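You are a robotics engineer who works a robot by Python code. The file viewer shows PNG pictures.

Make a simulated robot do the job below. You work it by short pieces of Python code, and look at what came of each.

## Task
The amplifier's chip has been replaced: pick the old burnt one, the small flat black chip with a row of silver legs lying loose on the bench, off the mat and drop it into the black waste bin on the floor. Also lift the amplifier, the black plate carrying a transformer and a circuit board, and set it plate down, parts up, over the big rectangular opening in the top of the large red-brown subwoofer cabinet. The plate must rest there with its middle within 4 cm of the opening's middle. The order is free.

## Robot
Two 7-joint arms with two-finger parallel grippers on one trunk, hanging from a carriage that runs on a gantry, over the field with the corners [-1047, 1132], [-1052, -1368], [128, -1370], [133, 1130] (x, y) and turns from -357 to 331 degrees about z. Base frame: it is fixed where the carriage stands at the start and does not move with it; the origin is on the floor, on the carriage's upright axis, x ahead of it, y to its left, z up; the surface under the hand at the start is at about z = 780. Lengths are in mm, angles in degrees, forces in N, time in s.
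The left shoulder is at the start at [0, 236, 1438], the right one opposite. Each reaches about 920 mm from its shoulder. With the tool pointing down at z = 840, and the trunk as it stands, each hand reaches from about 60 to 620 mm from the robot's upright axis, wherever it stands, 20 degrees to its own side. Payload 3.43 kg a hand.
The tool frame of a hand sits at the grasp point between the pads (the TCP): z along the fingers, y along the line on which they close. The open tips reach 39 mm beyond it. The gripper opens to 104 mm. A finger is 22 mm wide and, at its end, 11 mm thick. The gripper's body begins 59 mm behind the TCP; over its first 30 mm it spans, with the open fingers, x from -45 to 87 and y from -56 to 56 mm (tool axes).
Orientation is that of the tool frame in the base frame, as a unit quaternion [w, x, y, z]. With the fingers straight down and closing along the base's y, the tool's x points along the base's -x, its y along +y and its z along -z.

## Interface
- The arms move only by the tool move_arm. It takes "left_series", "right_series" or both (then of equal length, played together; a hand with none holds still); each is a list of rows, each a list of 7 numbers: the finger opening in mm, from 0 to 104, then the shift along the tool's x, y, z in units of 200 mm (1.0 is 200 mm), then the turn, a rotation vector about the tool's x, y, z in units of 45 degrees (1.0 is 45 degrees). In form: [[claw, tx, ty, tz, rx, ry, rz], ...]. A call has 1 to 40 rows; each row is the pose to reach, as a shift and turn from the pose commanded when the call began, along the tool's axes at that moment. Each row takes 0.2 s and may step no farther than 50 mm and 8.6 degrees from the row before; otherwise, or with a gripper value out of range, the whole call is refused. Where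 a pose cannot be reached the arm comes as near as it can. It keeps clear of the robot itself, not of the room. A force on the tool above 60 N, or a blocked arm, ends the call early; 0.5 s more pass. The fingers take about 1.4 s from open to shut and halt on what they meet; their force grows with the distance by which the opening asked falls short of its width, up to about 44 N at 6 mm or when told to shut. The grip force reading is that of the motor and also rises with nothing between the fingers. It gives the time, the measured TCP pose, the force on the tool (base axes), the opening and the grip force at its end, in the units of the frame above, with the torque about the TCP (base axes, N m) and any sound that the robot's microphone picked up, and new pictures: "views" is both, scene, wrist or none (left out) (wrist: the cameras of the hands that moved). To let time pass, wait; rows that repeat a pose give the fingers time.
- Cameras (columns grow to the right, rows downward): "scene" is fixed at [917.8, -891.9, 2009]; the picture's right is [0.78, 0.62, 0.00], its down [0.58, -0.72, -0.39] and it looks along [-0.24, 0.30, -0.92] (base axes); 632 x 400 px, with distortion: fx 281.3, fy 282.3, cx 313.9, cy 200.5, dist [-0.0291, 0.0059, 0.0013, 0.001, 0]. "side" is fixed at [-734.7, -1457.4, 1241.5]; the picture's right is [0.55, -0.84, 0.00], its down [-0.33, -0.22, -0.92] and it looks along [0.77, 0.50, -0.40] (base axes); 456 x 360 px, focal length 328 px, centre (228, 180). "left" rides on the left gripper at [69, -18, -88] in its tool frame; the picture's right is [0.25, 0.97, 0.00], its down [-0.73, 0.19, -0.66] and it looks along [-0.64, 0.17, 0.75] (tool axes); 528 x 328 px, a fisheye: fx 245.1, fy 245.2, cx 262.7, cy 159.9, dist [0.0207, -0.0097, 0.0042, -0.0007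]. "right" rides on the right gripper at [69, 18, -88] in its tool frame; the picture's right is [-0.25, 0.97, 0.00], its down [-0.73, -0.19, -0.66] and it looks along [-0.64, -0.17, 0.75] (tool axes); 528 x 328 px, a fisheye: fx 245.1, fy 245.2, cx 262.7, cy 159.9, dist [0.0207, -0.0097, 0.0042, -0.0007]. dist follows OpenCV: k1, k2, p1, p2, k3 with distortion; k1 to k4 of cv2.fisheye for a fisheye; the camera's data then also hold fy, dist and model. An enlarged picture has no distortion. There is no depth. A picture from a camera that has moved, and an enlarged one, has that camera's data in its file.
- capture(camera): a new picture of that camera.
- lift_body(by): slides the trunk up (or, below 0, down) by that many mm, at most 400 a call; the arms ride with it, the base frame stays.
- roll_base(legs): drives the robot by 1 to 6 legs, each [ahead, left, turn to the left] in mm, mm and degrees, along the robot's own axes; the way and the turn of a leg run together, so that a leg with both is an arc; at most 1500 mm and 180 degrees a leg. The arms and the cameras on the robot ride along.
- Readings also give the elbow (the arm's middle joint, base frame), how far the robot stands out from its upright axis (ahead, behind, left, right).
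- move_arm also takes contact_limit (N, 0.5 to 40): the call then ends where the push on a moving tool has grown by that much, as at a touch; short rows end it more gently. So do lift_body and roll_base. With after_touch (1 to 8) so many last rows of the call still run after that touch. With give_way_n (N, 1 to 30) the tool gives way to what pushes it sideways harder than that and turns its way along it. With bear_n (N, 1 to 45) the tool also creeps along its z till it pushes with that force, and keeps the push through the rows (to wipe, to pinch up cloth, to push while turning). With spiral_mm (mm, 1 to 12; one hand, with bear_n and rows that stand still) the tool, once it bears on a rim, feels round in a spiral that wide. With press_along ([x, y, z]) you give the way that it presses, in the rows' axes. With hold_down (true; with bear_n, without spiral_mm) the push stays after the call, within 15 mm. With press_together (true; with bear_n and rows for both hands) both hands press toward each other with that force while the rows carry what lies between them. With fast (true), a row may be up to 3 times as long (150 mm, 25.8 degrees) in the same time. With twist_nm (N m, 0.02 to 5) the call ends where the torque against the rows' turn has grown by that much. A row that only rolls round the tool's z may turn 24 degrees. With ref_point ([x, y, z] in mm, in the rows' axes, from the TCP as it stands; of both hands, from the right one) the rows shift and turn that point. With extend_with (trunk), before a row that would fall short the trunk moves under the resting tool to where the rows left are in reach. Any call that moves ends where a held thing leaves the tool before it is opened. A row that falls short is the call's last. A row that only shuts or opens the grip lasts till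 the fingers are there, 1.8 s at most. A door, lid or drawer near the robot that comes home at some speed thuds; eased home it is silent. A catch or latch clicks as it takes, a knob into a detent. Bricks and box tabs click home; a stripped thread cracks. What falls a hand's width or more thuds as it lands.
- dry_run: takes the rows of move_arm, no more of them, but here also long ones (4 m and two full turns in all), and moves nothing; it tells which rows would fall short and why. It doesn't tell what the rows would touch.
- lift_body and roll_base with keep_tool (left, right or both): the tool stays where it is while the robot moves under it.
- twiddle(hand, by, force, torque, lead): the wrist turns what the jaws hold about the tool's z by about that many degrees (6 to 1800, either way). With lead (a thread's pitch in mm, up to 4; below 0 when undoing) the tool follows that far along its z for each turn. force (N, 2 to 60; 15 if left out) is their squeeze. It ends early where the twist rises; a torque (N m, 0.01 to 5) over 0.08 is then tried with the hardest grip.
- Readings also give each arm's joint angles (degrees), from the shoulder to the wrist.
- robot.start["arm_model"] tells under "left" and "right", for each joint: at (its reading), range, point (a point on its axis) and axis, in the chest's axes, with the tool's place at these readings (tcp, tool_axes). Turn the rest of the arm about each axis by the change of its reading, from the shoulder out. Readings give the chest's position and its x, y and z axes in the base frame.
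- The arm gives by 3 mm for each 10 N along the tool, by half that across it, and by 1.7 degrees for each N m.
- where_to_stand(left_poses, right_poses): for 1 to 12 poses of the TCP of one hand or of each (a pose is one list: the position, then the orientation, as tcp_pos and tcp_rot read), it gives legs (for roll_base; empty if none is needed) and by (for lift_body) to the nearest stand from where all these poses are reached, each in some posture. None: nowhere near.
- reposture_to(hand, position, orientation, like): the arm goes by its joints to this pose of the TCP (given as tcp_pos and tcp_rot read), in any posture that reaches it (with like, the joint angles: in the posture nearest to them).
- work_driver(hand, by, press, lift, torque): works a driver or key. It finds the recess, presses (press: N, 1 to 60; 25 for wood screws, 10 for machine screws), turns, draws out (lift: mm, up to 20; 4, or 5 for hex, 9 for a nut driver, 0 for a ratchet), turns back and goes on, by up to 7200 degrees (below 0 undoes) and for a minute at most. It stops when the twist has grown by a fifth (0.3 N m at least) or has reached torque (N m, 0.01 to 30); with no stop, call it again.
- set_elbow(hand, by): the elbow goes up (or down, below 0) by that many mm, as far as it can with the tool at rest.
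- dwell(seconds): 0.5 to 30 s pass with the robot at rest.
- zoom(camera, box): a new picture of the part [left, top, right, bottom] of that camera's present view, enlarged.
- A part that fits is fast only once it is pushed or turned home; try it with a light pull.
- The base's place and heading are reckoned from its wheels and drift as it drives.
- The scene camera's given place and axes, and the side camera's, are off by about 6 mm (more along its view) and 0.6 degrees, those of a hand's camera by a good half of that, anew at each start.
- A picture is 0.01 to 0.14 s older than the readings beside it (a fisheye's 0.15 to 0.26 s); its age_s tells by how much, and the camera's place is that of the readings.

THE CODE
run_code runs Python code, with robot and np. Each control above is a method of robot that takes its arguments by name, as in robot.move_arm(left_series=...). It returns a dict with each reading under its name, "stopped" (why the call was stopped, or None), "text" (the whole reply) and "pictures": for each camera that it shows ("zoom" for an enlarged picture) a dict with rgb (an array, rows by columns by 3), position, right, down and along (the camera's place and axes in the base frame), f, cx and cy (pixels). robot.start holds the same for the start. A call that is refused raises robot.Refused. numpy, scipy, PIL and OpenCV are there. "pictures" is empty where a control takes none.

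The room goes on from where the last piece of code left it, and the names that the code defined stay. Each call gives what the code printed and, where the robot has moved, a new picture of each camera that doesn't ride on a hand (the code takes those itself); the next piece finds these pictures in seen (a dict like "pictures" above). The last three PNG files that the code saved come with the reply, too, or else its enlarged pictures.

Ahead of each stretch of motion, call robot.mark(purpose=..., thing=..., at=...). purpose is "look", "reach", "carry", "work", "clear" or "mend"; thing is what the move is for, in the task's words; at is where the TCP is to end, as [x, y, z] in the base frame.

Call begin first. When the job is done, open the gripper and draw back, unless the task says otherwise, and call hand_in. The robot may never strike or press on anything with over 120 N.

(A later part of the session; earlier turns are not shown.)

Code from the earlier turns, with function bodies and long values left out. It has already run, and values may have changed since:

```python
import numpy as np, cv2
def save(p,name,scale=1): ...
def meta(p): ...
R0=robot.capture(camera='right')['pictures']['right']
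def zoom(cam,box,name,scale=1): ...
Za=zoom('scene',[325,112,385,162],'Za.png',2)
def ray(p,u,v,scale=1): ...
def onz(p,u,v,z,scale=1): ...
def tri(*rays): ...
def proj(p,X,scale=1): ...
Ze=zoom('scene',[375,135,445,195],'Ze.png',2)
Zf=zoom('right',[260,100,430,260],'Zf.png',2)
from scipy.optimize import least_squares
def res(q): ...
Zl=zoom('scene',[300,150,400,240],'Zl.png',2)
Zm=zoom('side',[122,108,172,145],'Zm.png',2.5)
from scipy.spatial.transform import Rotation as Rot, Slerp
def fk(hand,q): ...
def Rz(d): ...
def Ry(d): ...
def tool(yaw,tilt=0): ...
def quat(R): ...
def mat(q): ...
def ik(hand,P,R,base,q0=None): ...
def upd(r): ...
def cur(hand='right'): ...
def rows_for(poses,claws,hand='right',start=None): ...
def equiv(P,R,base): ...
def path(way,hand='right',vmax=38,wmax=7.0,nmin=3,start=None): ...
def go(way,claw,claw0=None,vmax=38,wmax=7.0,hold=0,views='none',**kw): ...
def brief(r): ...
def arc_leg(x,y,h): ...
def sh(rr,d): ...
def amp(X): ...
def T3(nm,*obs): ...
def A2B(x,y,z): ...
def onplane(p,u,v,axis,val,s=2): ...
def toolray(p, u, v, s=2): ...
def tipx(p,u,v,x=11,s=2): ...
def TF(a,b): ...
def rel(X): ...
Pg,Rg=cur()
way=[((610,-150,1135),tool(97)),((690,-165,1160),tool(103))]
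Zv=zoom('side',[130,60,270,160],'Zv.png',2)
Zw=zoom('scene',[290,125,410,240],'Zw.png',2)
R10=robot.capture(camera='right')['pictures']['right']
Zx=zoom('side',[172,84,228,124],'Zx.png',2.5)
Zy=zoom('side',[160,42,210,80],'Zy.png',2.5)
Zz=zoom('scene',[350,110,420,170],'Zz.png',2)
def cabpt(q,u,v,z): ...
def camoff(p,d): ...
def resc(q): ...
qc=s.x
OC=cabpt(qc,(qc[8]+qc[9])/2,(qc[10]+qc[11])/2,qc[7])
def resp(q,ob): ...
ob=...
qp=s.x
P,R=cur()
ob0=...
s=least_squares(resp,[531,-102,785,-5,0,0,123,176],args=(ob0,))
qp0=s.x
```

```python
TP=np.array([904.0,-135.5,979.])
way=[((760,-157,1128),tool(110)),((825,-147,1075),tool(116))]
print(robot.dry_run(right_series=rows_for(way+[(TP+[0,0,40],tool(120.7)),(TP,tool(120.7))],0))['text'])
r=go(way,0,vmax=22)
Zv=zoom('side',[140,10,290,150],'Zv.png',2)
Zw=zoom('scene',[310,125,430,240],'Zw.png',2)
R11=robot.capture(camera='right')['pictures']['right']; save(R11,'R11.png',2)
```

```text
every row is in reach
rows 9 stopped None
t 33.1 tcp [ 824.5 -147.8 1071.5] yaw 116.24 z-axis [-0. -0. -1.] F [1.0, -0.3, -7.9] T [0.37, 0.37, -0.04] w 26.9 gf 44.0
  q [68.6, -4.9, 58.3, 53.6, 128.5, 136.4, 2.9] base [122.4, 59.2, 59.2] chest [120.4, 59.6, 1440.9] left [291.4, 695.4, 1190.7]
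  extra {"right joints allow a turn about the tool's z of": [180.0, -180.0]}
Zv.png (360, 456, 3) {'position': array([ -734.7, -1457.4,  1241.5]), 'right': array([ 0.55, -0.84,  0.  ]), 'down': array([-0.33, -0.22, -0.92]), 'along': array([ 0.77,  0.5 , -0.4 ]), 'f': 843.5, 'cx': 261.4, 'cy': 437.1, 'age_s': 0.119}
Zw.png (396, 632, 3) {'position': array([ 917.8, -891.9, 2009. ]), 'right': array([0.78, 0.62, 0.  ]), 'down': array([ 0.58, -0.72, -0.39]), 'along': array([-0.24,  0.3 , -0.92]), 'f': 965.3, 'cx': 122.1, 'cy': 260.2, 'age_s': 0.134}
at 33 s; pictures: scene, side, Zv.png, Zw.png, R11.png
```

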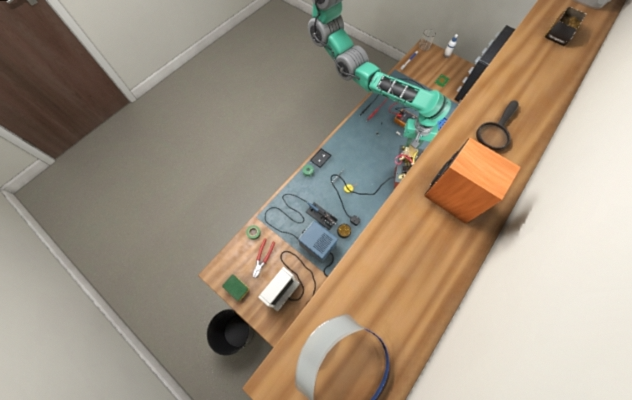

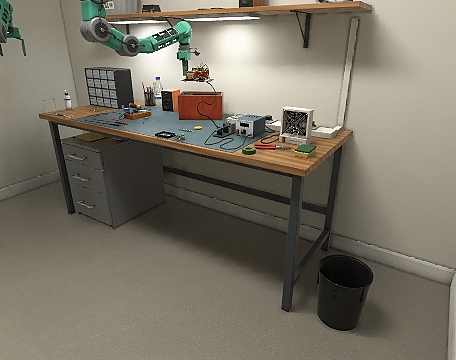

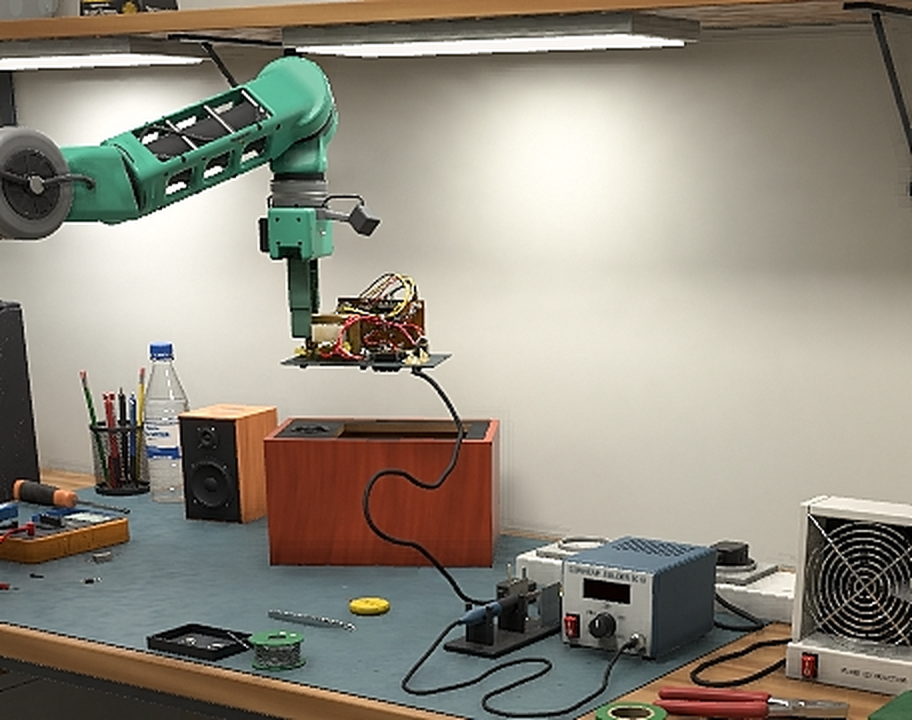

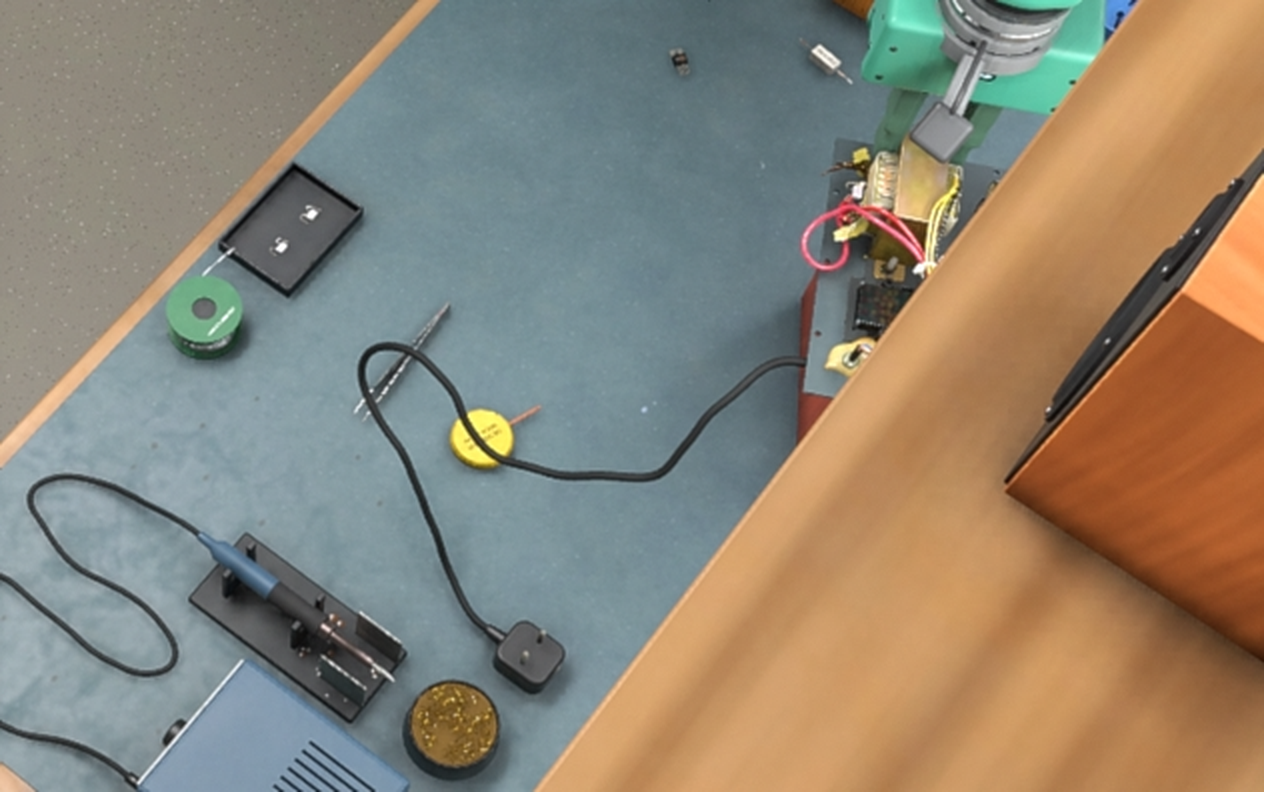

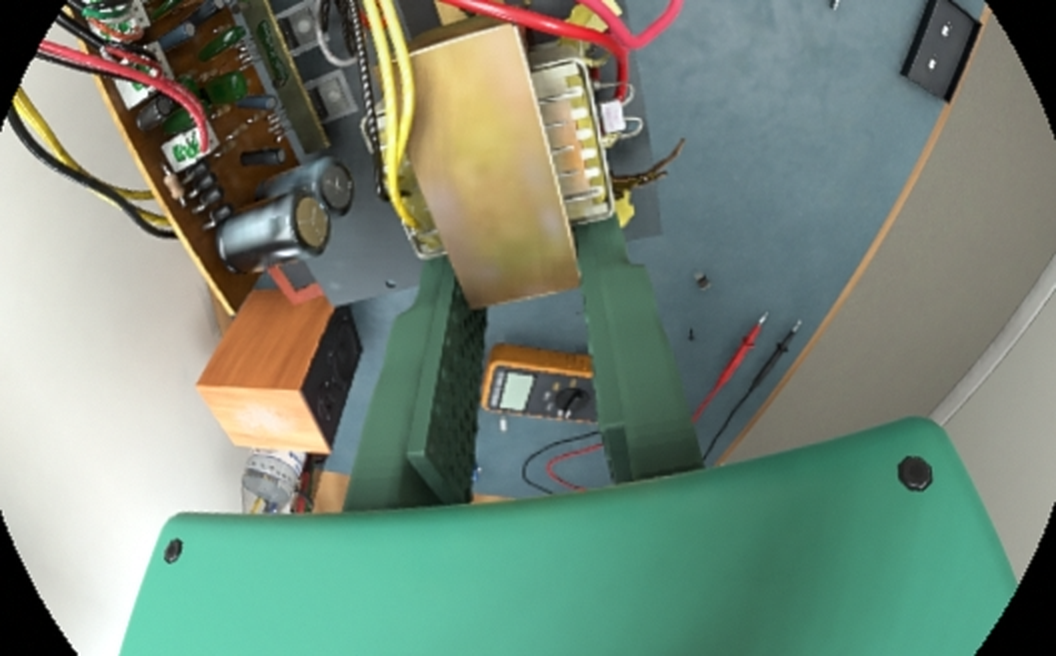

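```python
Z1=zoom('scene',[380,135,430,190],'Z1.png',2)
Z2=zoom('side',[172,62,228,106],'Z2.png',2.5)
P,R=cur()
pc=P+R@np.array([65,-21.5,56])
cor={(sx,sy):pc+R@np.array([-sy*88,-sx*61.8,0]) for sx in (-1,1) for sy in (-1,1)}
for k,X in cor.items(): print(k,X,proj(Z1,X,2),proj(Z2,X,2.5))
```

```text
Z1.png (396, 632, 3) {'position': array([ 917.8, -891.9, 2009. ]), 'right': array([0.78, 0.62, 0.  ]), 'down': array([ 0.58, -0.72, -0.39]), 'along': array([-0.24,  0.3 , -0.92]), 'f': 2014.3, 'cx': -339.2, 'cy': 470.9, 'age_s': 0.134}
Z2.png (360, 456, 3) {'position': array([ -734.7, -1457.4,  1241.5]), 'right': array([ 0.55, -0.84,  0.  ]), 'down': array([-0.33, -0.22, -0.92]), 'along': array([ 0.77,  0.5 , -0.4 ]), 'f': 2671.2, 'cx': 456.0, 'cy': 961.7, 'age_s': 0.119}
(-1, -1) [ 855.8  -302.98 1015.74] [[482.98 675.7 ]] [[790.55 390.39]]
(-1, 1) [ 777.97 -145.12 1015.67] [[546.7  148.34]] [[183.36 381.92]]
(1, -1) [ 966.66 -248.32 1015.19] [[935.8  763.91]] [[859.28 343.49]]
(1, 1) [ 888.83  -90.47 1015.12] [[974.08 227.04]] [[285.31 335.95]]
at 33 s; pictures: Z1.png, Z2.png
```

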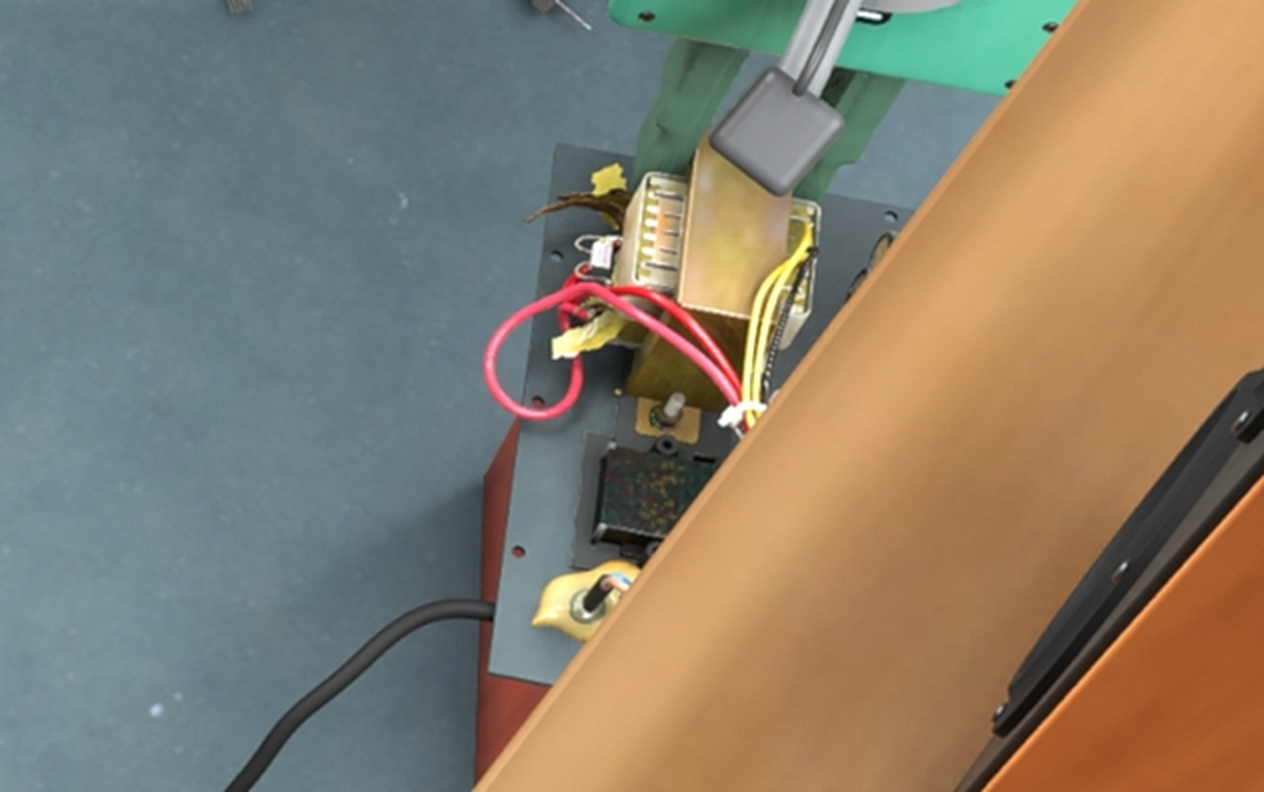

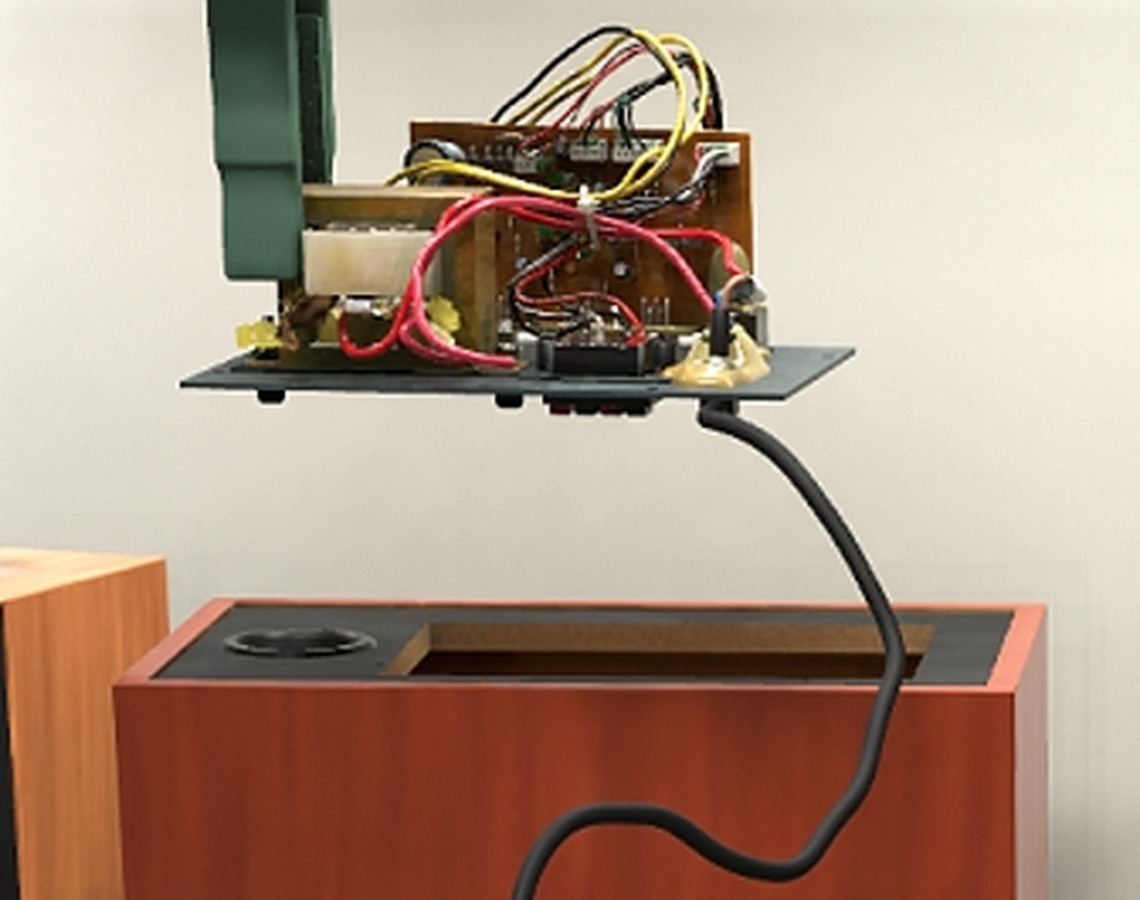

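```python
ob=[(Z1,2,(-1,-1),(488,673)),(Z1,2,(-1,1),(556,143)),(Z2,2.5,(-1,1),(180,382)),(Z2,2.5,(1,-1),(856,347)),(Z2,2.5,(-1,-1),(786,394))]
s=least_squares(resp,[870,-196,1015,26,0,0,123,176],args=(ob,)); print(s.x,np.round(s.fun,1)); qp=s.x
P,R=cur(); pit=R.T@(qp[:3]-P); print('plate in tool',pit)
Rp=Rot.from_euler('zyx',qp[3:6],degrees=True).as_matrix(); print('plate normal',Rp[:,2]*57.3,'tool z',R[:,2]*57.3, 'yaw diff',qp[3]-(116.24-90))
Rt=tool(120.86-(qp[3]-26.24))
print('target',OC+[0,0,2]-Rt@pit)
```

```text
[ 873.12 -194.62 1014.82   25.94    0.35    0.19  122.88  176.25] [ 0.1  0.2 -0.2  1.5 -1.2 -0.8  0.2 -0.  -0.5 -0.1 -0.1  0.3]
plate in tool [ 63.47 -23.16  56.6 ]
plate normal [ 0.35 -0.19 57.3 ] tool z [ -0.22  -0.13 -57.3 ] yaw diff -0.298548291798145
target [ 903.07 -138.03  979.85]
at 33 s; pictures: none, as the robot has not moved
```

```python
TP=np.array([903.3,-137.6,979.8])
robot.mark(purpose='carry',thing='amplifier',at=list(TP))
r=go([((875,-141,1038),tool(120)),(TP+[0,0,25],tool(121.1))],0,vmax=18)
Z3=zoom('side',[172,70,228,114],'Z3.png',2.5)
Zw=zoom('scene',[310,125,430,240],'Zw.png',2)
R12=robot.capture(camera='right')['pictures']['right']; save(R12,'R12.png',2)
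P,R=cur()
pc=P+R@pit
cor={(sx,sy):pc+R@np.array([-sy*88,-sx*61.6,0]) for sx in (-1,1) for sy in (-1,1)}
for k,X in cor.items(): print(k,X,proj(Z3,X,2.5))
print(pc,OC)
```

```text
rows 8 stopped None
t 35.2 tcp [ 903.7 -137.  1008. ] yaw 120.92 z-axis [ 0.  0. -1.] F [0.8, 0.3, -8.3] T [0.28, 0.37, -0.11] w 26.9 gf 43.8
  q [66.5, 18.4, 37.2, 39.4, 141.4, 116.4, 12.8] base [122.4, 59.2, 59.2] chest [120.3, 59.6, 1440.9] left [291.3, 695.5, 1190.7]
  extra {"right joints allow a turn about the tool's z of": [160.0, -190.0]}
Z3.png (360, 456, 3) {'position': array([ -734.7, -1457.4,  1241.5]), 'right': array([ 0.55, -0.84,  0.  ]), 'down': array([-0.33, -0.22, -0.92]), 'along': array([ 0.77,  0.5 , -0.4 ]), 'f': 2671.2, 'cx': 456.0, 'cy': 896.6, 'age_s': 0.11}
Zw.png (396, 632, 3) {'position': array([ 917.8, -891.9, 2009. ]), 'right': array([0.78, 0.62, 0.  ]), 'down': array([ 0.58, -0.72, -0.39]), 'along': array([-0.24,  0.3 , -0.92]), 'f': 965.3, 'cx': 122.1, 'cy': 260.2, 'age_s': 0.126}
(-1, -1) [ 948.83 -286.46  950.98] [[932.55 417.66]]
(-1, 1) [ 858.38 -135.48  951.19] [[346.83 413.73]]
(1, -1) [1054.51 -223.15  951.74] [[958.35 358.49]]
(1, 1) [964.07 -72.17 951.95] [[403.76 354.93]]
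[ 956.45 -179.31  951.47] [ 955.73 -180.37  921.25]
at 35 s; pictures: scene, side, Z3.png, Zw.png, R12.png
```

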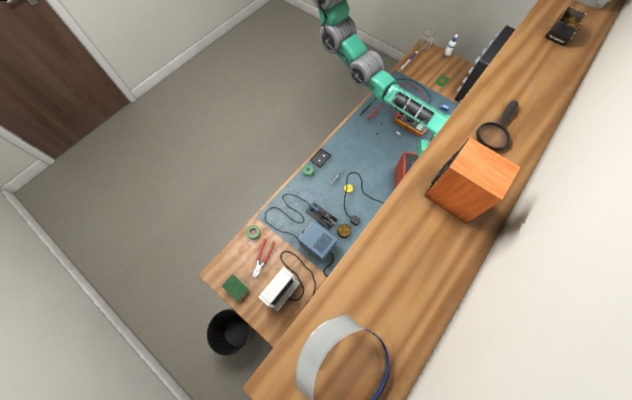

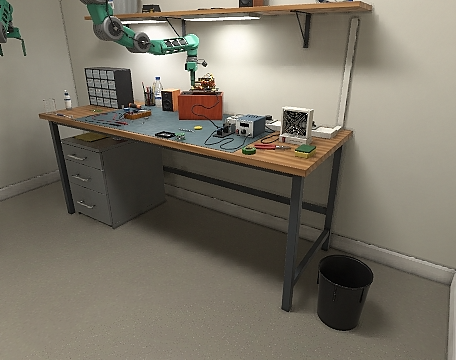

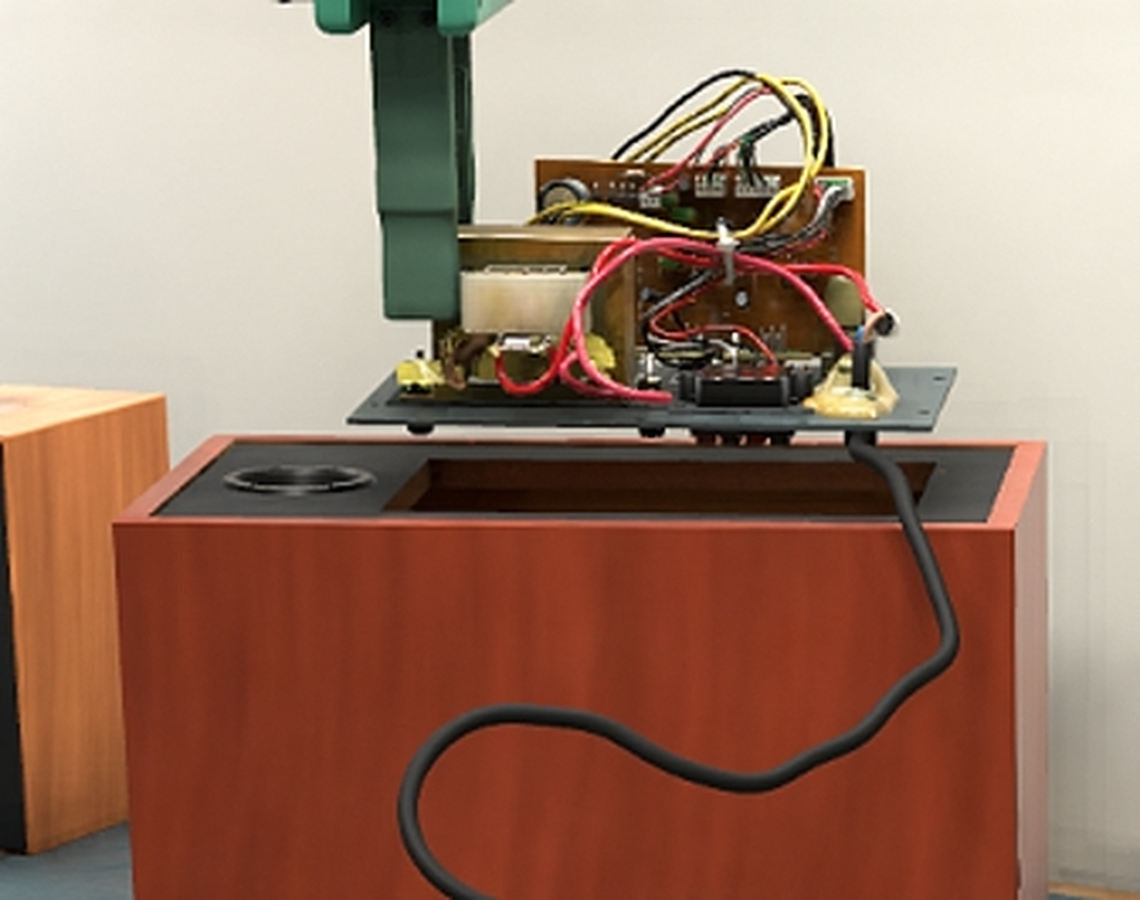

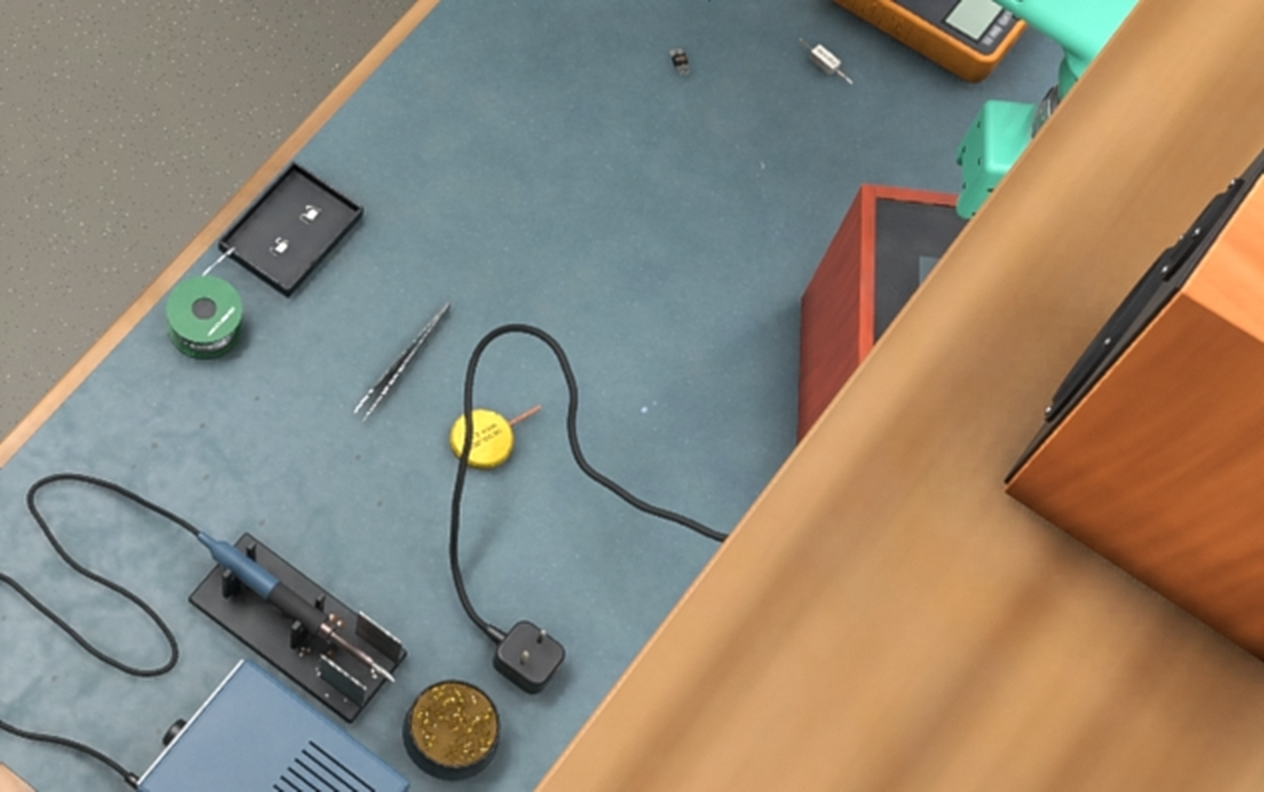

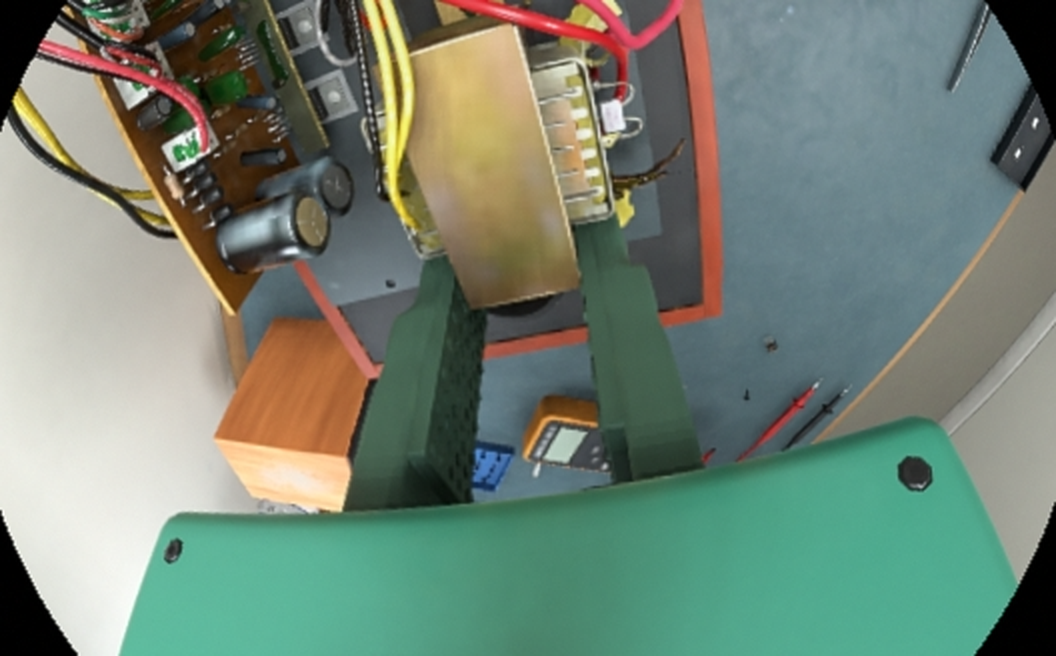

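```python
R12z=zoom('right',[130,20,380,210],'R12z.png',2)
Z4=zoom('scene',[400,145,430,175],'Z4.png',2)
```

```text
R12z.png (528, 528, 3) {'position': array([ 921.8, -205.1, 1096.1]), 'right': array([-0.96, -0.28, -0.01]), 'down': array([-0.22,  0.72,  0.66]), 'along': array([-0.18,  0.63, -0.75]), 'f': 417.8, 'cx': 283.6, 'cy': 365.5, 'age_s': 0.225}
Z4.png (396, 632, 3) {'position': array([ 917.8, -891.9, 2009. ]), 'right': array([0.78, 0.62, 0.  ]), 'down': array([ 0.58, -0.72, -0.39]), 'along': array([-0.24,  0.3 , -0.92]), 'f': 3692.0, 'cx': -1015.9, 'cy': 730.8, 'age_s': 0.126}
at 35 s; pictures: R12z.png, Z4.png
```

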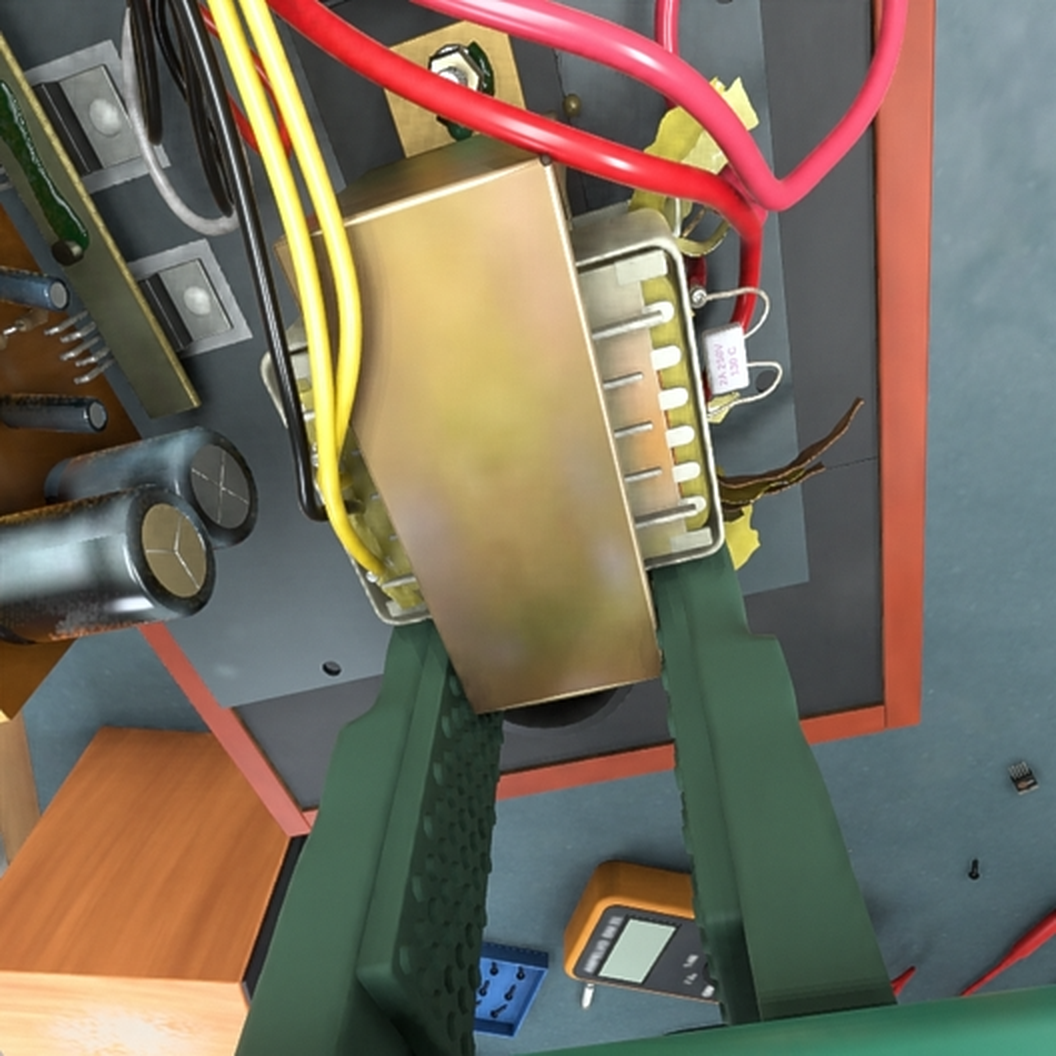

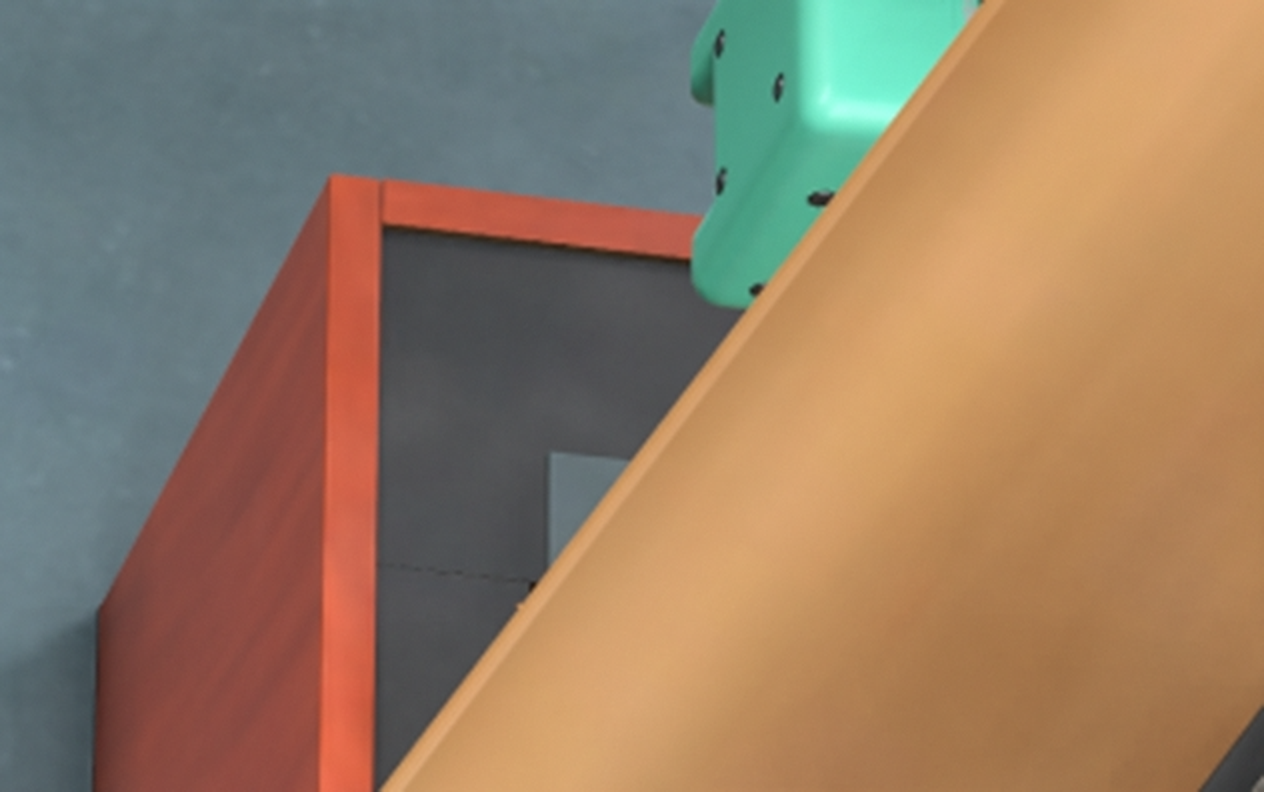

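```python
def cabuv(X): 
    d=Rz(-qc[2])@(X-np.array([qc[0],qc[1],0])); return d
print('cab corners',[cabuv(onz(R12z,u,v,923.2,2)) for u,v in [(920,724),(289,837),(935,0),(140,630)]])
print('seam',cabuv(onz(R12z,876,460,921.3,2)))
for z in (949,951): print('plate',z,[cabuv(onz(R12z,u,v,z,2)) for u,v in [(808,581),(222,708),(760,0)]])
X,e=tri(ray(Z4,550,452,2),ray(Z3,346,419,2.5)); print('plate corner fixed cams',cabuv(X),e, 'cab',cabuv(onz(Z4,331,176,923.2,2)),'seam',cabuv(onz(Z4,450,572,921.3,2)))
print('wanted u',(qc[8]+qc[9])/2-88,'v',(qc[10]+qc[11])/2-61.6,(qc[10]+qc[11])/2+61.6, 'W',qc[4])
```

```text
cab corners [array([ -7.76,  -7.07, 923.2 ]), array([ -7.81, 181.24, 923.2 ]), array([145.49,  -6.52, 923.2 ]), array([ 71.88, 181.61, 923.2 ])]
seam [ 70.7    2.94 921.3 ]
plate 949 [array([ 62.19,  23.69, 949.  ]), array([ 61.32, 155.79, 949.  ]), array([153.37,  23.98, 949.  ])]
plate 951 [array([ 63.51,  24.02, 951.  ]), array([ 62.66, 154.32, 951.  ]), array([153.45,  24.3 , 951.  ])]
plate corner fixed cams [ 66.96  29.43 949.45] [0.008162850710951785, 0.008162850711100162] cab [ -0.02   0.34 923.2 ] seam [ 74.67  21.73 921.3 ]
wanted u 67.76398902034936 v 28.038087009105247 151.23808700910524 W 179.43756308562692
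at 35 s; pictures: none, as the robot has not moved
```

```python
P,R=cur()
d=Rz(qc[2])@np.array([0.6,-1.7,0])
r=go([(P+d+[0,0,-10],R),(P+d+[0,0,-32],R)],0,vmax=4,contact_limit=7)
Z5=zoom('side',[172,70,228,114],'Z5.png',2.5)
R13z=zoom('right',[130,20,380,210],'R13z.png',2)
```

```text
rows 10 stopped stopped in row 10 (right hand): the force on the tool changed by as much as was asked; the commanded pose now lies on the row's line, as far along as the tool got
t 37.7 tcp [ 902.7 -137.7  985.2] yaw 120.92 z-axis [ 0.01 -0.01 -1.  ] F [-0.6, 1.0, -4.8] T [-0.01, 0.27, -0.06] w 27.2 gf 43.7
  q [66.2, 19.0, 34.2, 39.2, 142.8, 112.0, 15.5] base [122.5, 59.2, 59.2] chest [120.6, 59.6, 1440.9] left [291.7, 695.5, 1190.7]
  extra {"right joints allow a turn about the tool's z of": [160.0, -190.0], 'stopped in row 10 (right hand)': "the force on the tool changed by as much as was asked; the commanded pose now lies on the row's line, as far along as the tool got"}
Z5.png (360, 456, 3) {'position': array([ -734.7, -1457.4,  1241.5]), 'right': array([ 0.55, -0.84,  0.  ]), 'down': array([-0.33, -0.22, -0.92]), 'along': array([ 0.77,  0.5 , -0.4 ]), 'f': 2671.2, 'cx': 456.0, 'cy': 896.6, 'age_s': 0.125}
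R13z.png (528, 528, 3) {'position': array([ 921.8, -203.9, 1073.6]), 'right': array([-0.96, -0.28, -0.01]), 'down': array([-0.22,  0.73,  0.64]), 'along': array([-0.18,  0.62, -0.76]), 'f': 417.8, 'cx': 283.6, 'cy': 365.5, 'age_s': 0.207}
at 38 s; pictures: scene, side, Z5.png, R13z.png
```

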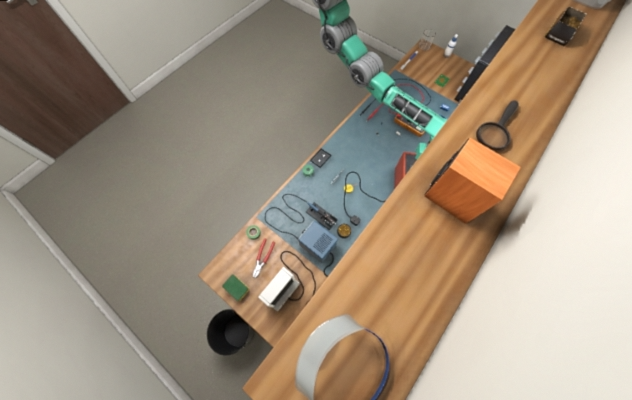

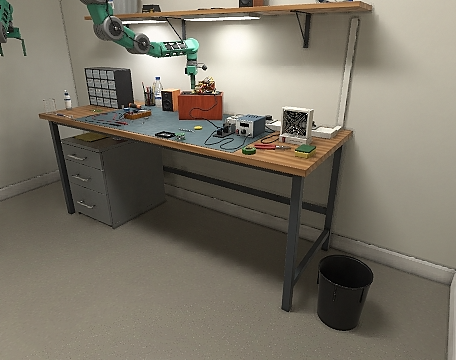

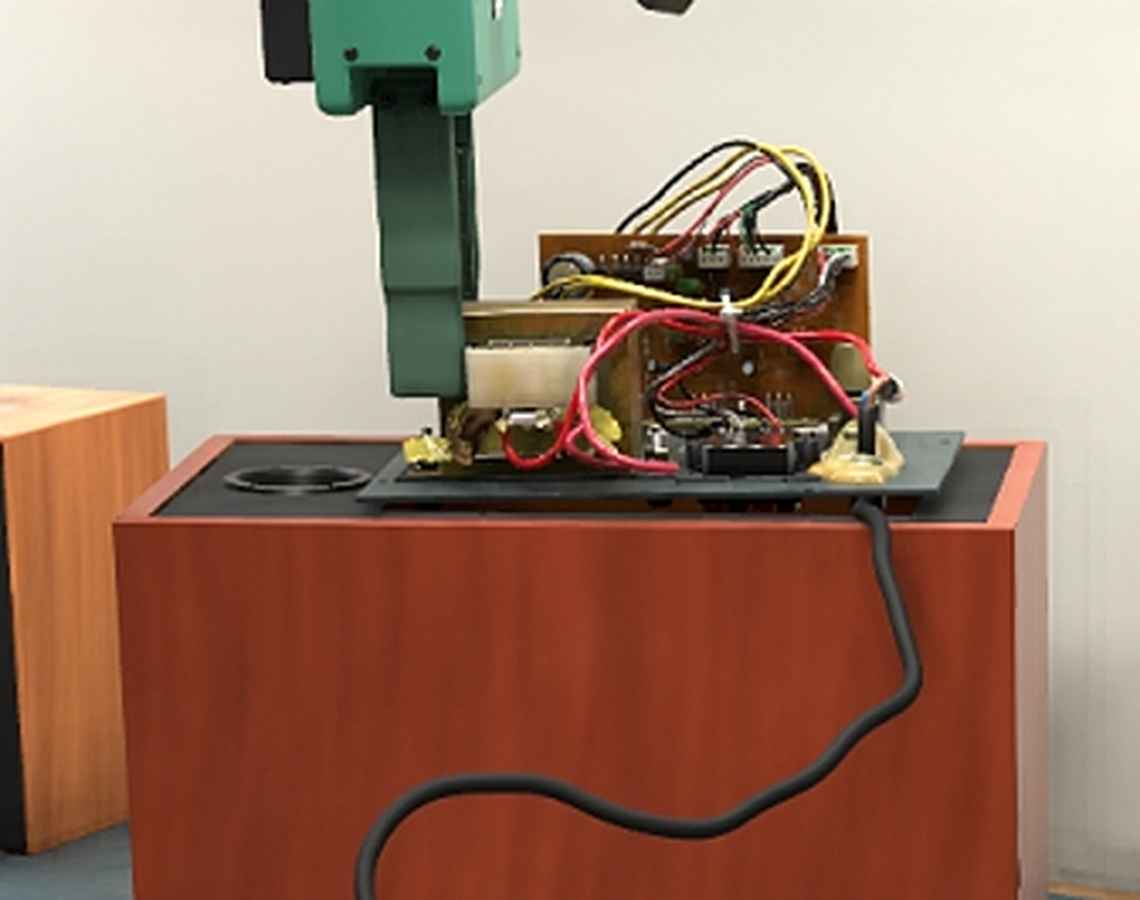

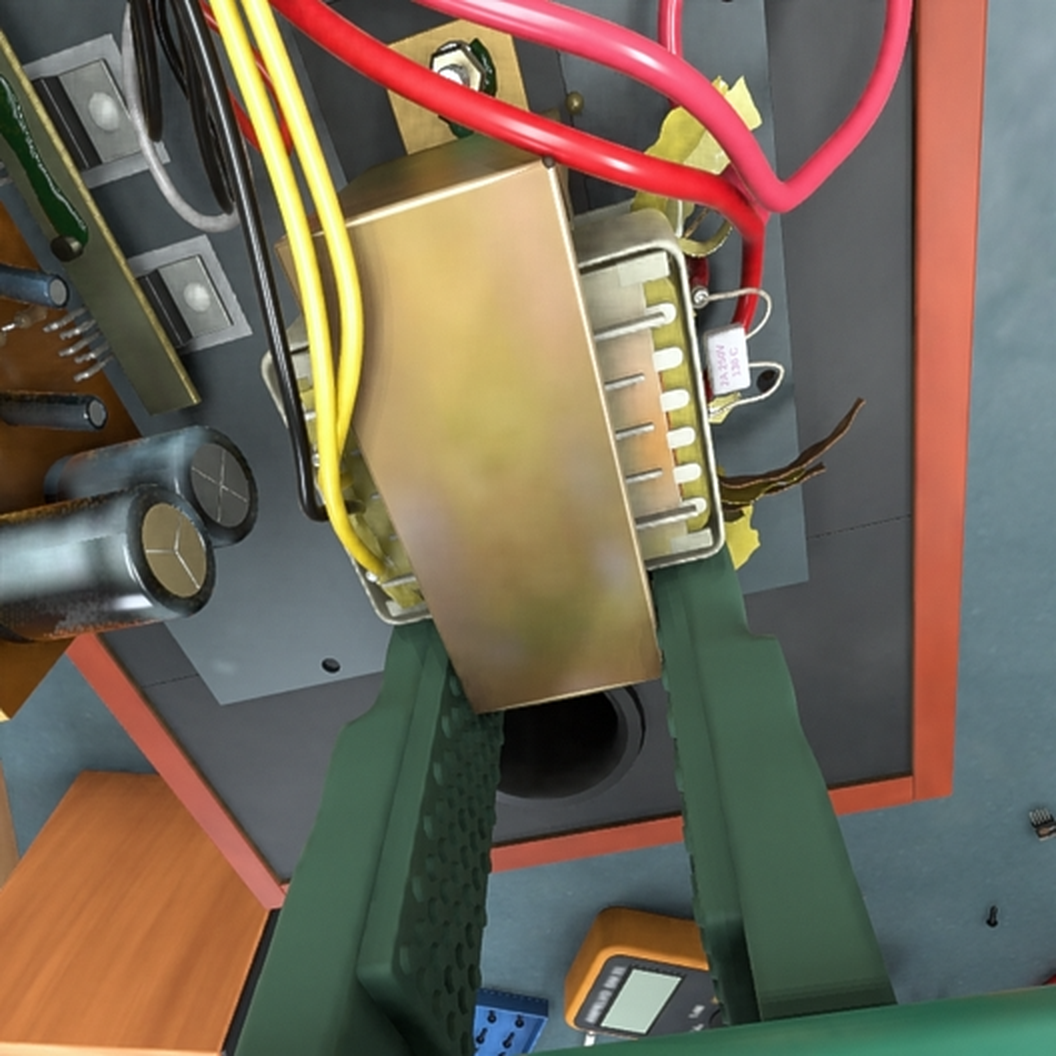

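```python
P,R=cur()
piv=cabpt(qc,222,31,927); vax=Rz(qc[2])@np.array([0,1.,0])
Q=Rot.from_rotvec(vax*np.radians(-2.0)).as_matrix()
P1=piv+Q@(P-piv)+[0,0,-0.8]; print(P1-P)
r=go([(P1,Q@R)],0,vmax=1.5,hold=2,contact_limit=7)
Z6=zoom('side',[172,70,228,114],'Z6.png',2.5)
```

```text
[-1.    1.68 -5.37]
rows 8 stopped None
t 39.6 tcp [ 901.8 -137.   982.6] yaw 121.02 z-axis [ 0.02 -0.03 -1.  ] F [0.8, 1.3, -1.4] T [0.01, 0.42, -0.17] w 27.2 gf 43.8
  q [65.9, 18.0, 34.3, 40.2, 142.4, 110.8, 16.2] base [122.5, 59.2, 59.2] chest [120.9, 59.5, 1441.0] left [292.1, 695.3, 1190.7]
  extra {'left_mean force': [-0.13, 0.07, 0.04], 'right_mean force': [0.63, 0.87, -0.72], "right joints allow a turn about the tool's z of": [160.0, -190.0]}
Z6.png (360, 456, 3) {'position': array([ -734.7, -1457.4,  1241.5]), 'right': array([ 0.55, -0.84,  0.  ]), 'down': array([-0.33, -0.22, -0.92]), 'along': array([ 0.77,  0.5 , -0.4 ]), 'f': 2671.2, 'cx': 456.0, 'cy': 896.6, 'age_s': 0.124}
at 40 s; pictures: scene, side, Z6.png
```

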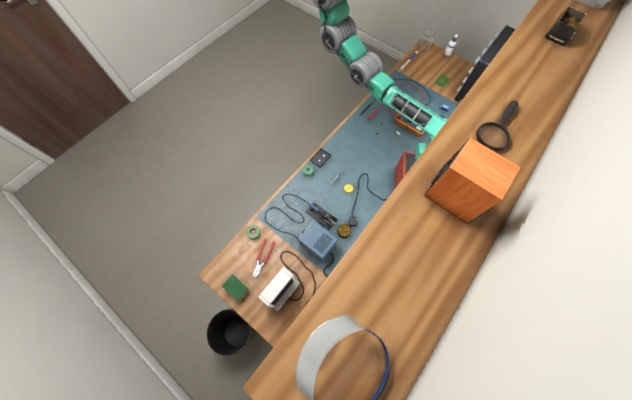

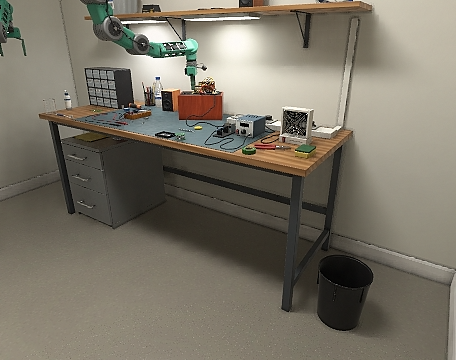

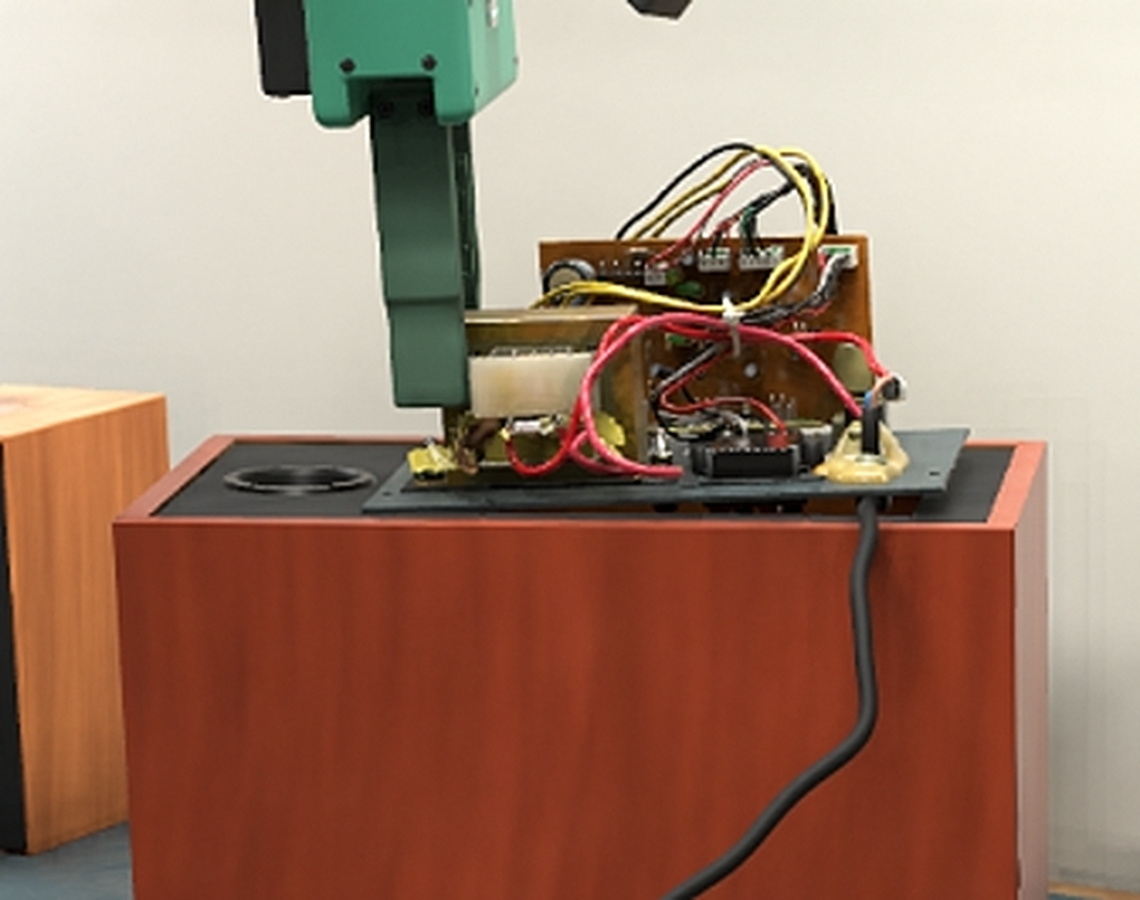

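```python
P,R=cur()
robot.mark(purpose='clear',thing='amplifier',at=list(P-R[:,2]*48))
rows=[[36,0,0,0,0,0,0]]+[[36,0,0,-z/200,0,0,0] for z in (2,8,20,34,44,48)]
r=upd(robot.move_arm(right_series=rows)); print(r['stopped']); brief(r)
Z7=zoom('side',[172,66,228,110],'Z7.png',2.5)
R14z=zoom('right',[130,0,380,190],'R14z.png',2)
Zw=zoom('scene',[310,125,430,240],'Zw.png',2)
```

```text
None
t 43.5 tcp [ 900.9 -137.3 1025.2] yaw 121.17 z-axis [ 0.03 -0.02 -1.  ] F [0.0, 0.3, 0.1] T [-0.01, 0.02, 0.0] w 35.8 gf 0.1
  q [65.9, 15.7, 39.8, 42.5, 138.7, 118.7, 11.8] base [122.4, 59.2, 59.2] chest [120.9, 59.5, 1440.9] left [292.0, 695.3, 1190.7]
  extra {"right joints allow a turn about the tool's z of": [160.0, -190.0]}
Z7.png (360, 456, 3) {'position': array([ -734.7, -1457.4,  1241.5]), 'right': array([ 0.55, -0.84,  0.  ]), 'down': array([-0.33, -0.22, -0.92]), 'along': array([ 0.77,  0.5 , -0.4 ]), 'f': 2671.2, 'cx': 456.0, 'cy': 929.1, 'age_s': 0.107}
R14z.png (528, 528, 3) {'position': array([ 918.1, -201.6, 1115. ]), 'right': array([-0.96, -0.28, -0.02]), 'down': array([-0.23,  0.74,  0.64]), 'along': array([-0.17,  0.61, -0.77]), 'f': 400.0, 'cx': 283.8, 'cy': 407.6, 'age_s': 0.222}
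Zw.png (396, 632, 3) {'position': array([ 917.8, -891.9, 2009. ]), 'right': array([0.78, 0.62, 0.  ]), 'down': array([ 0.58, -0.72, -0.39]), 'along': array([-0.24,  0.3 , -0.92]), 'f': 965.3, 'cx': 122.1, 'cy': 260.2, 'age_s': 0.123}
at 44 s; pictures: scene, side, Z7.png, R14z.png, Zw.png
```

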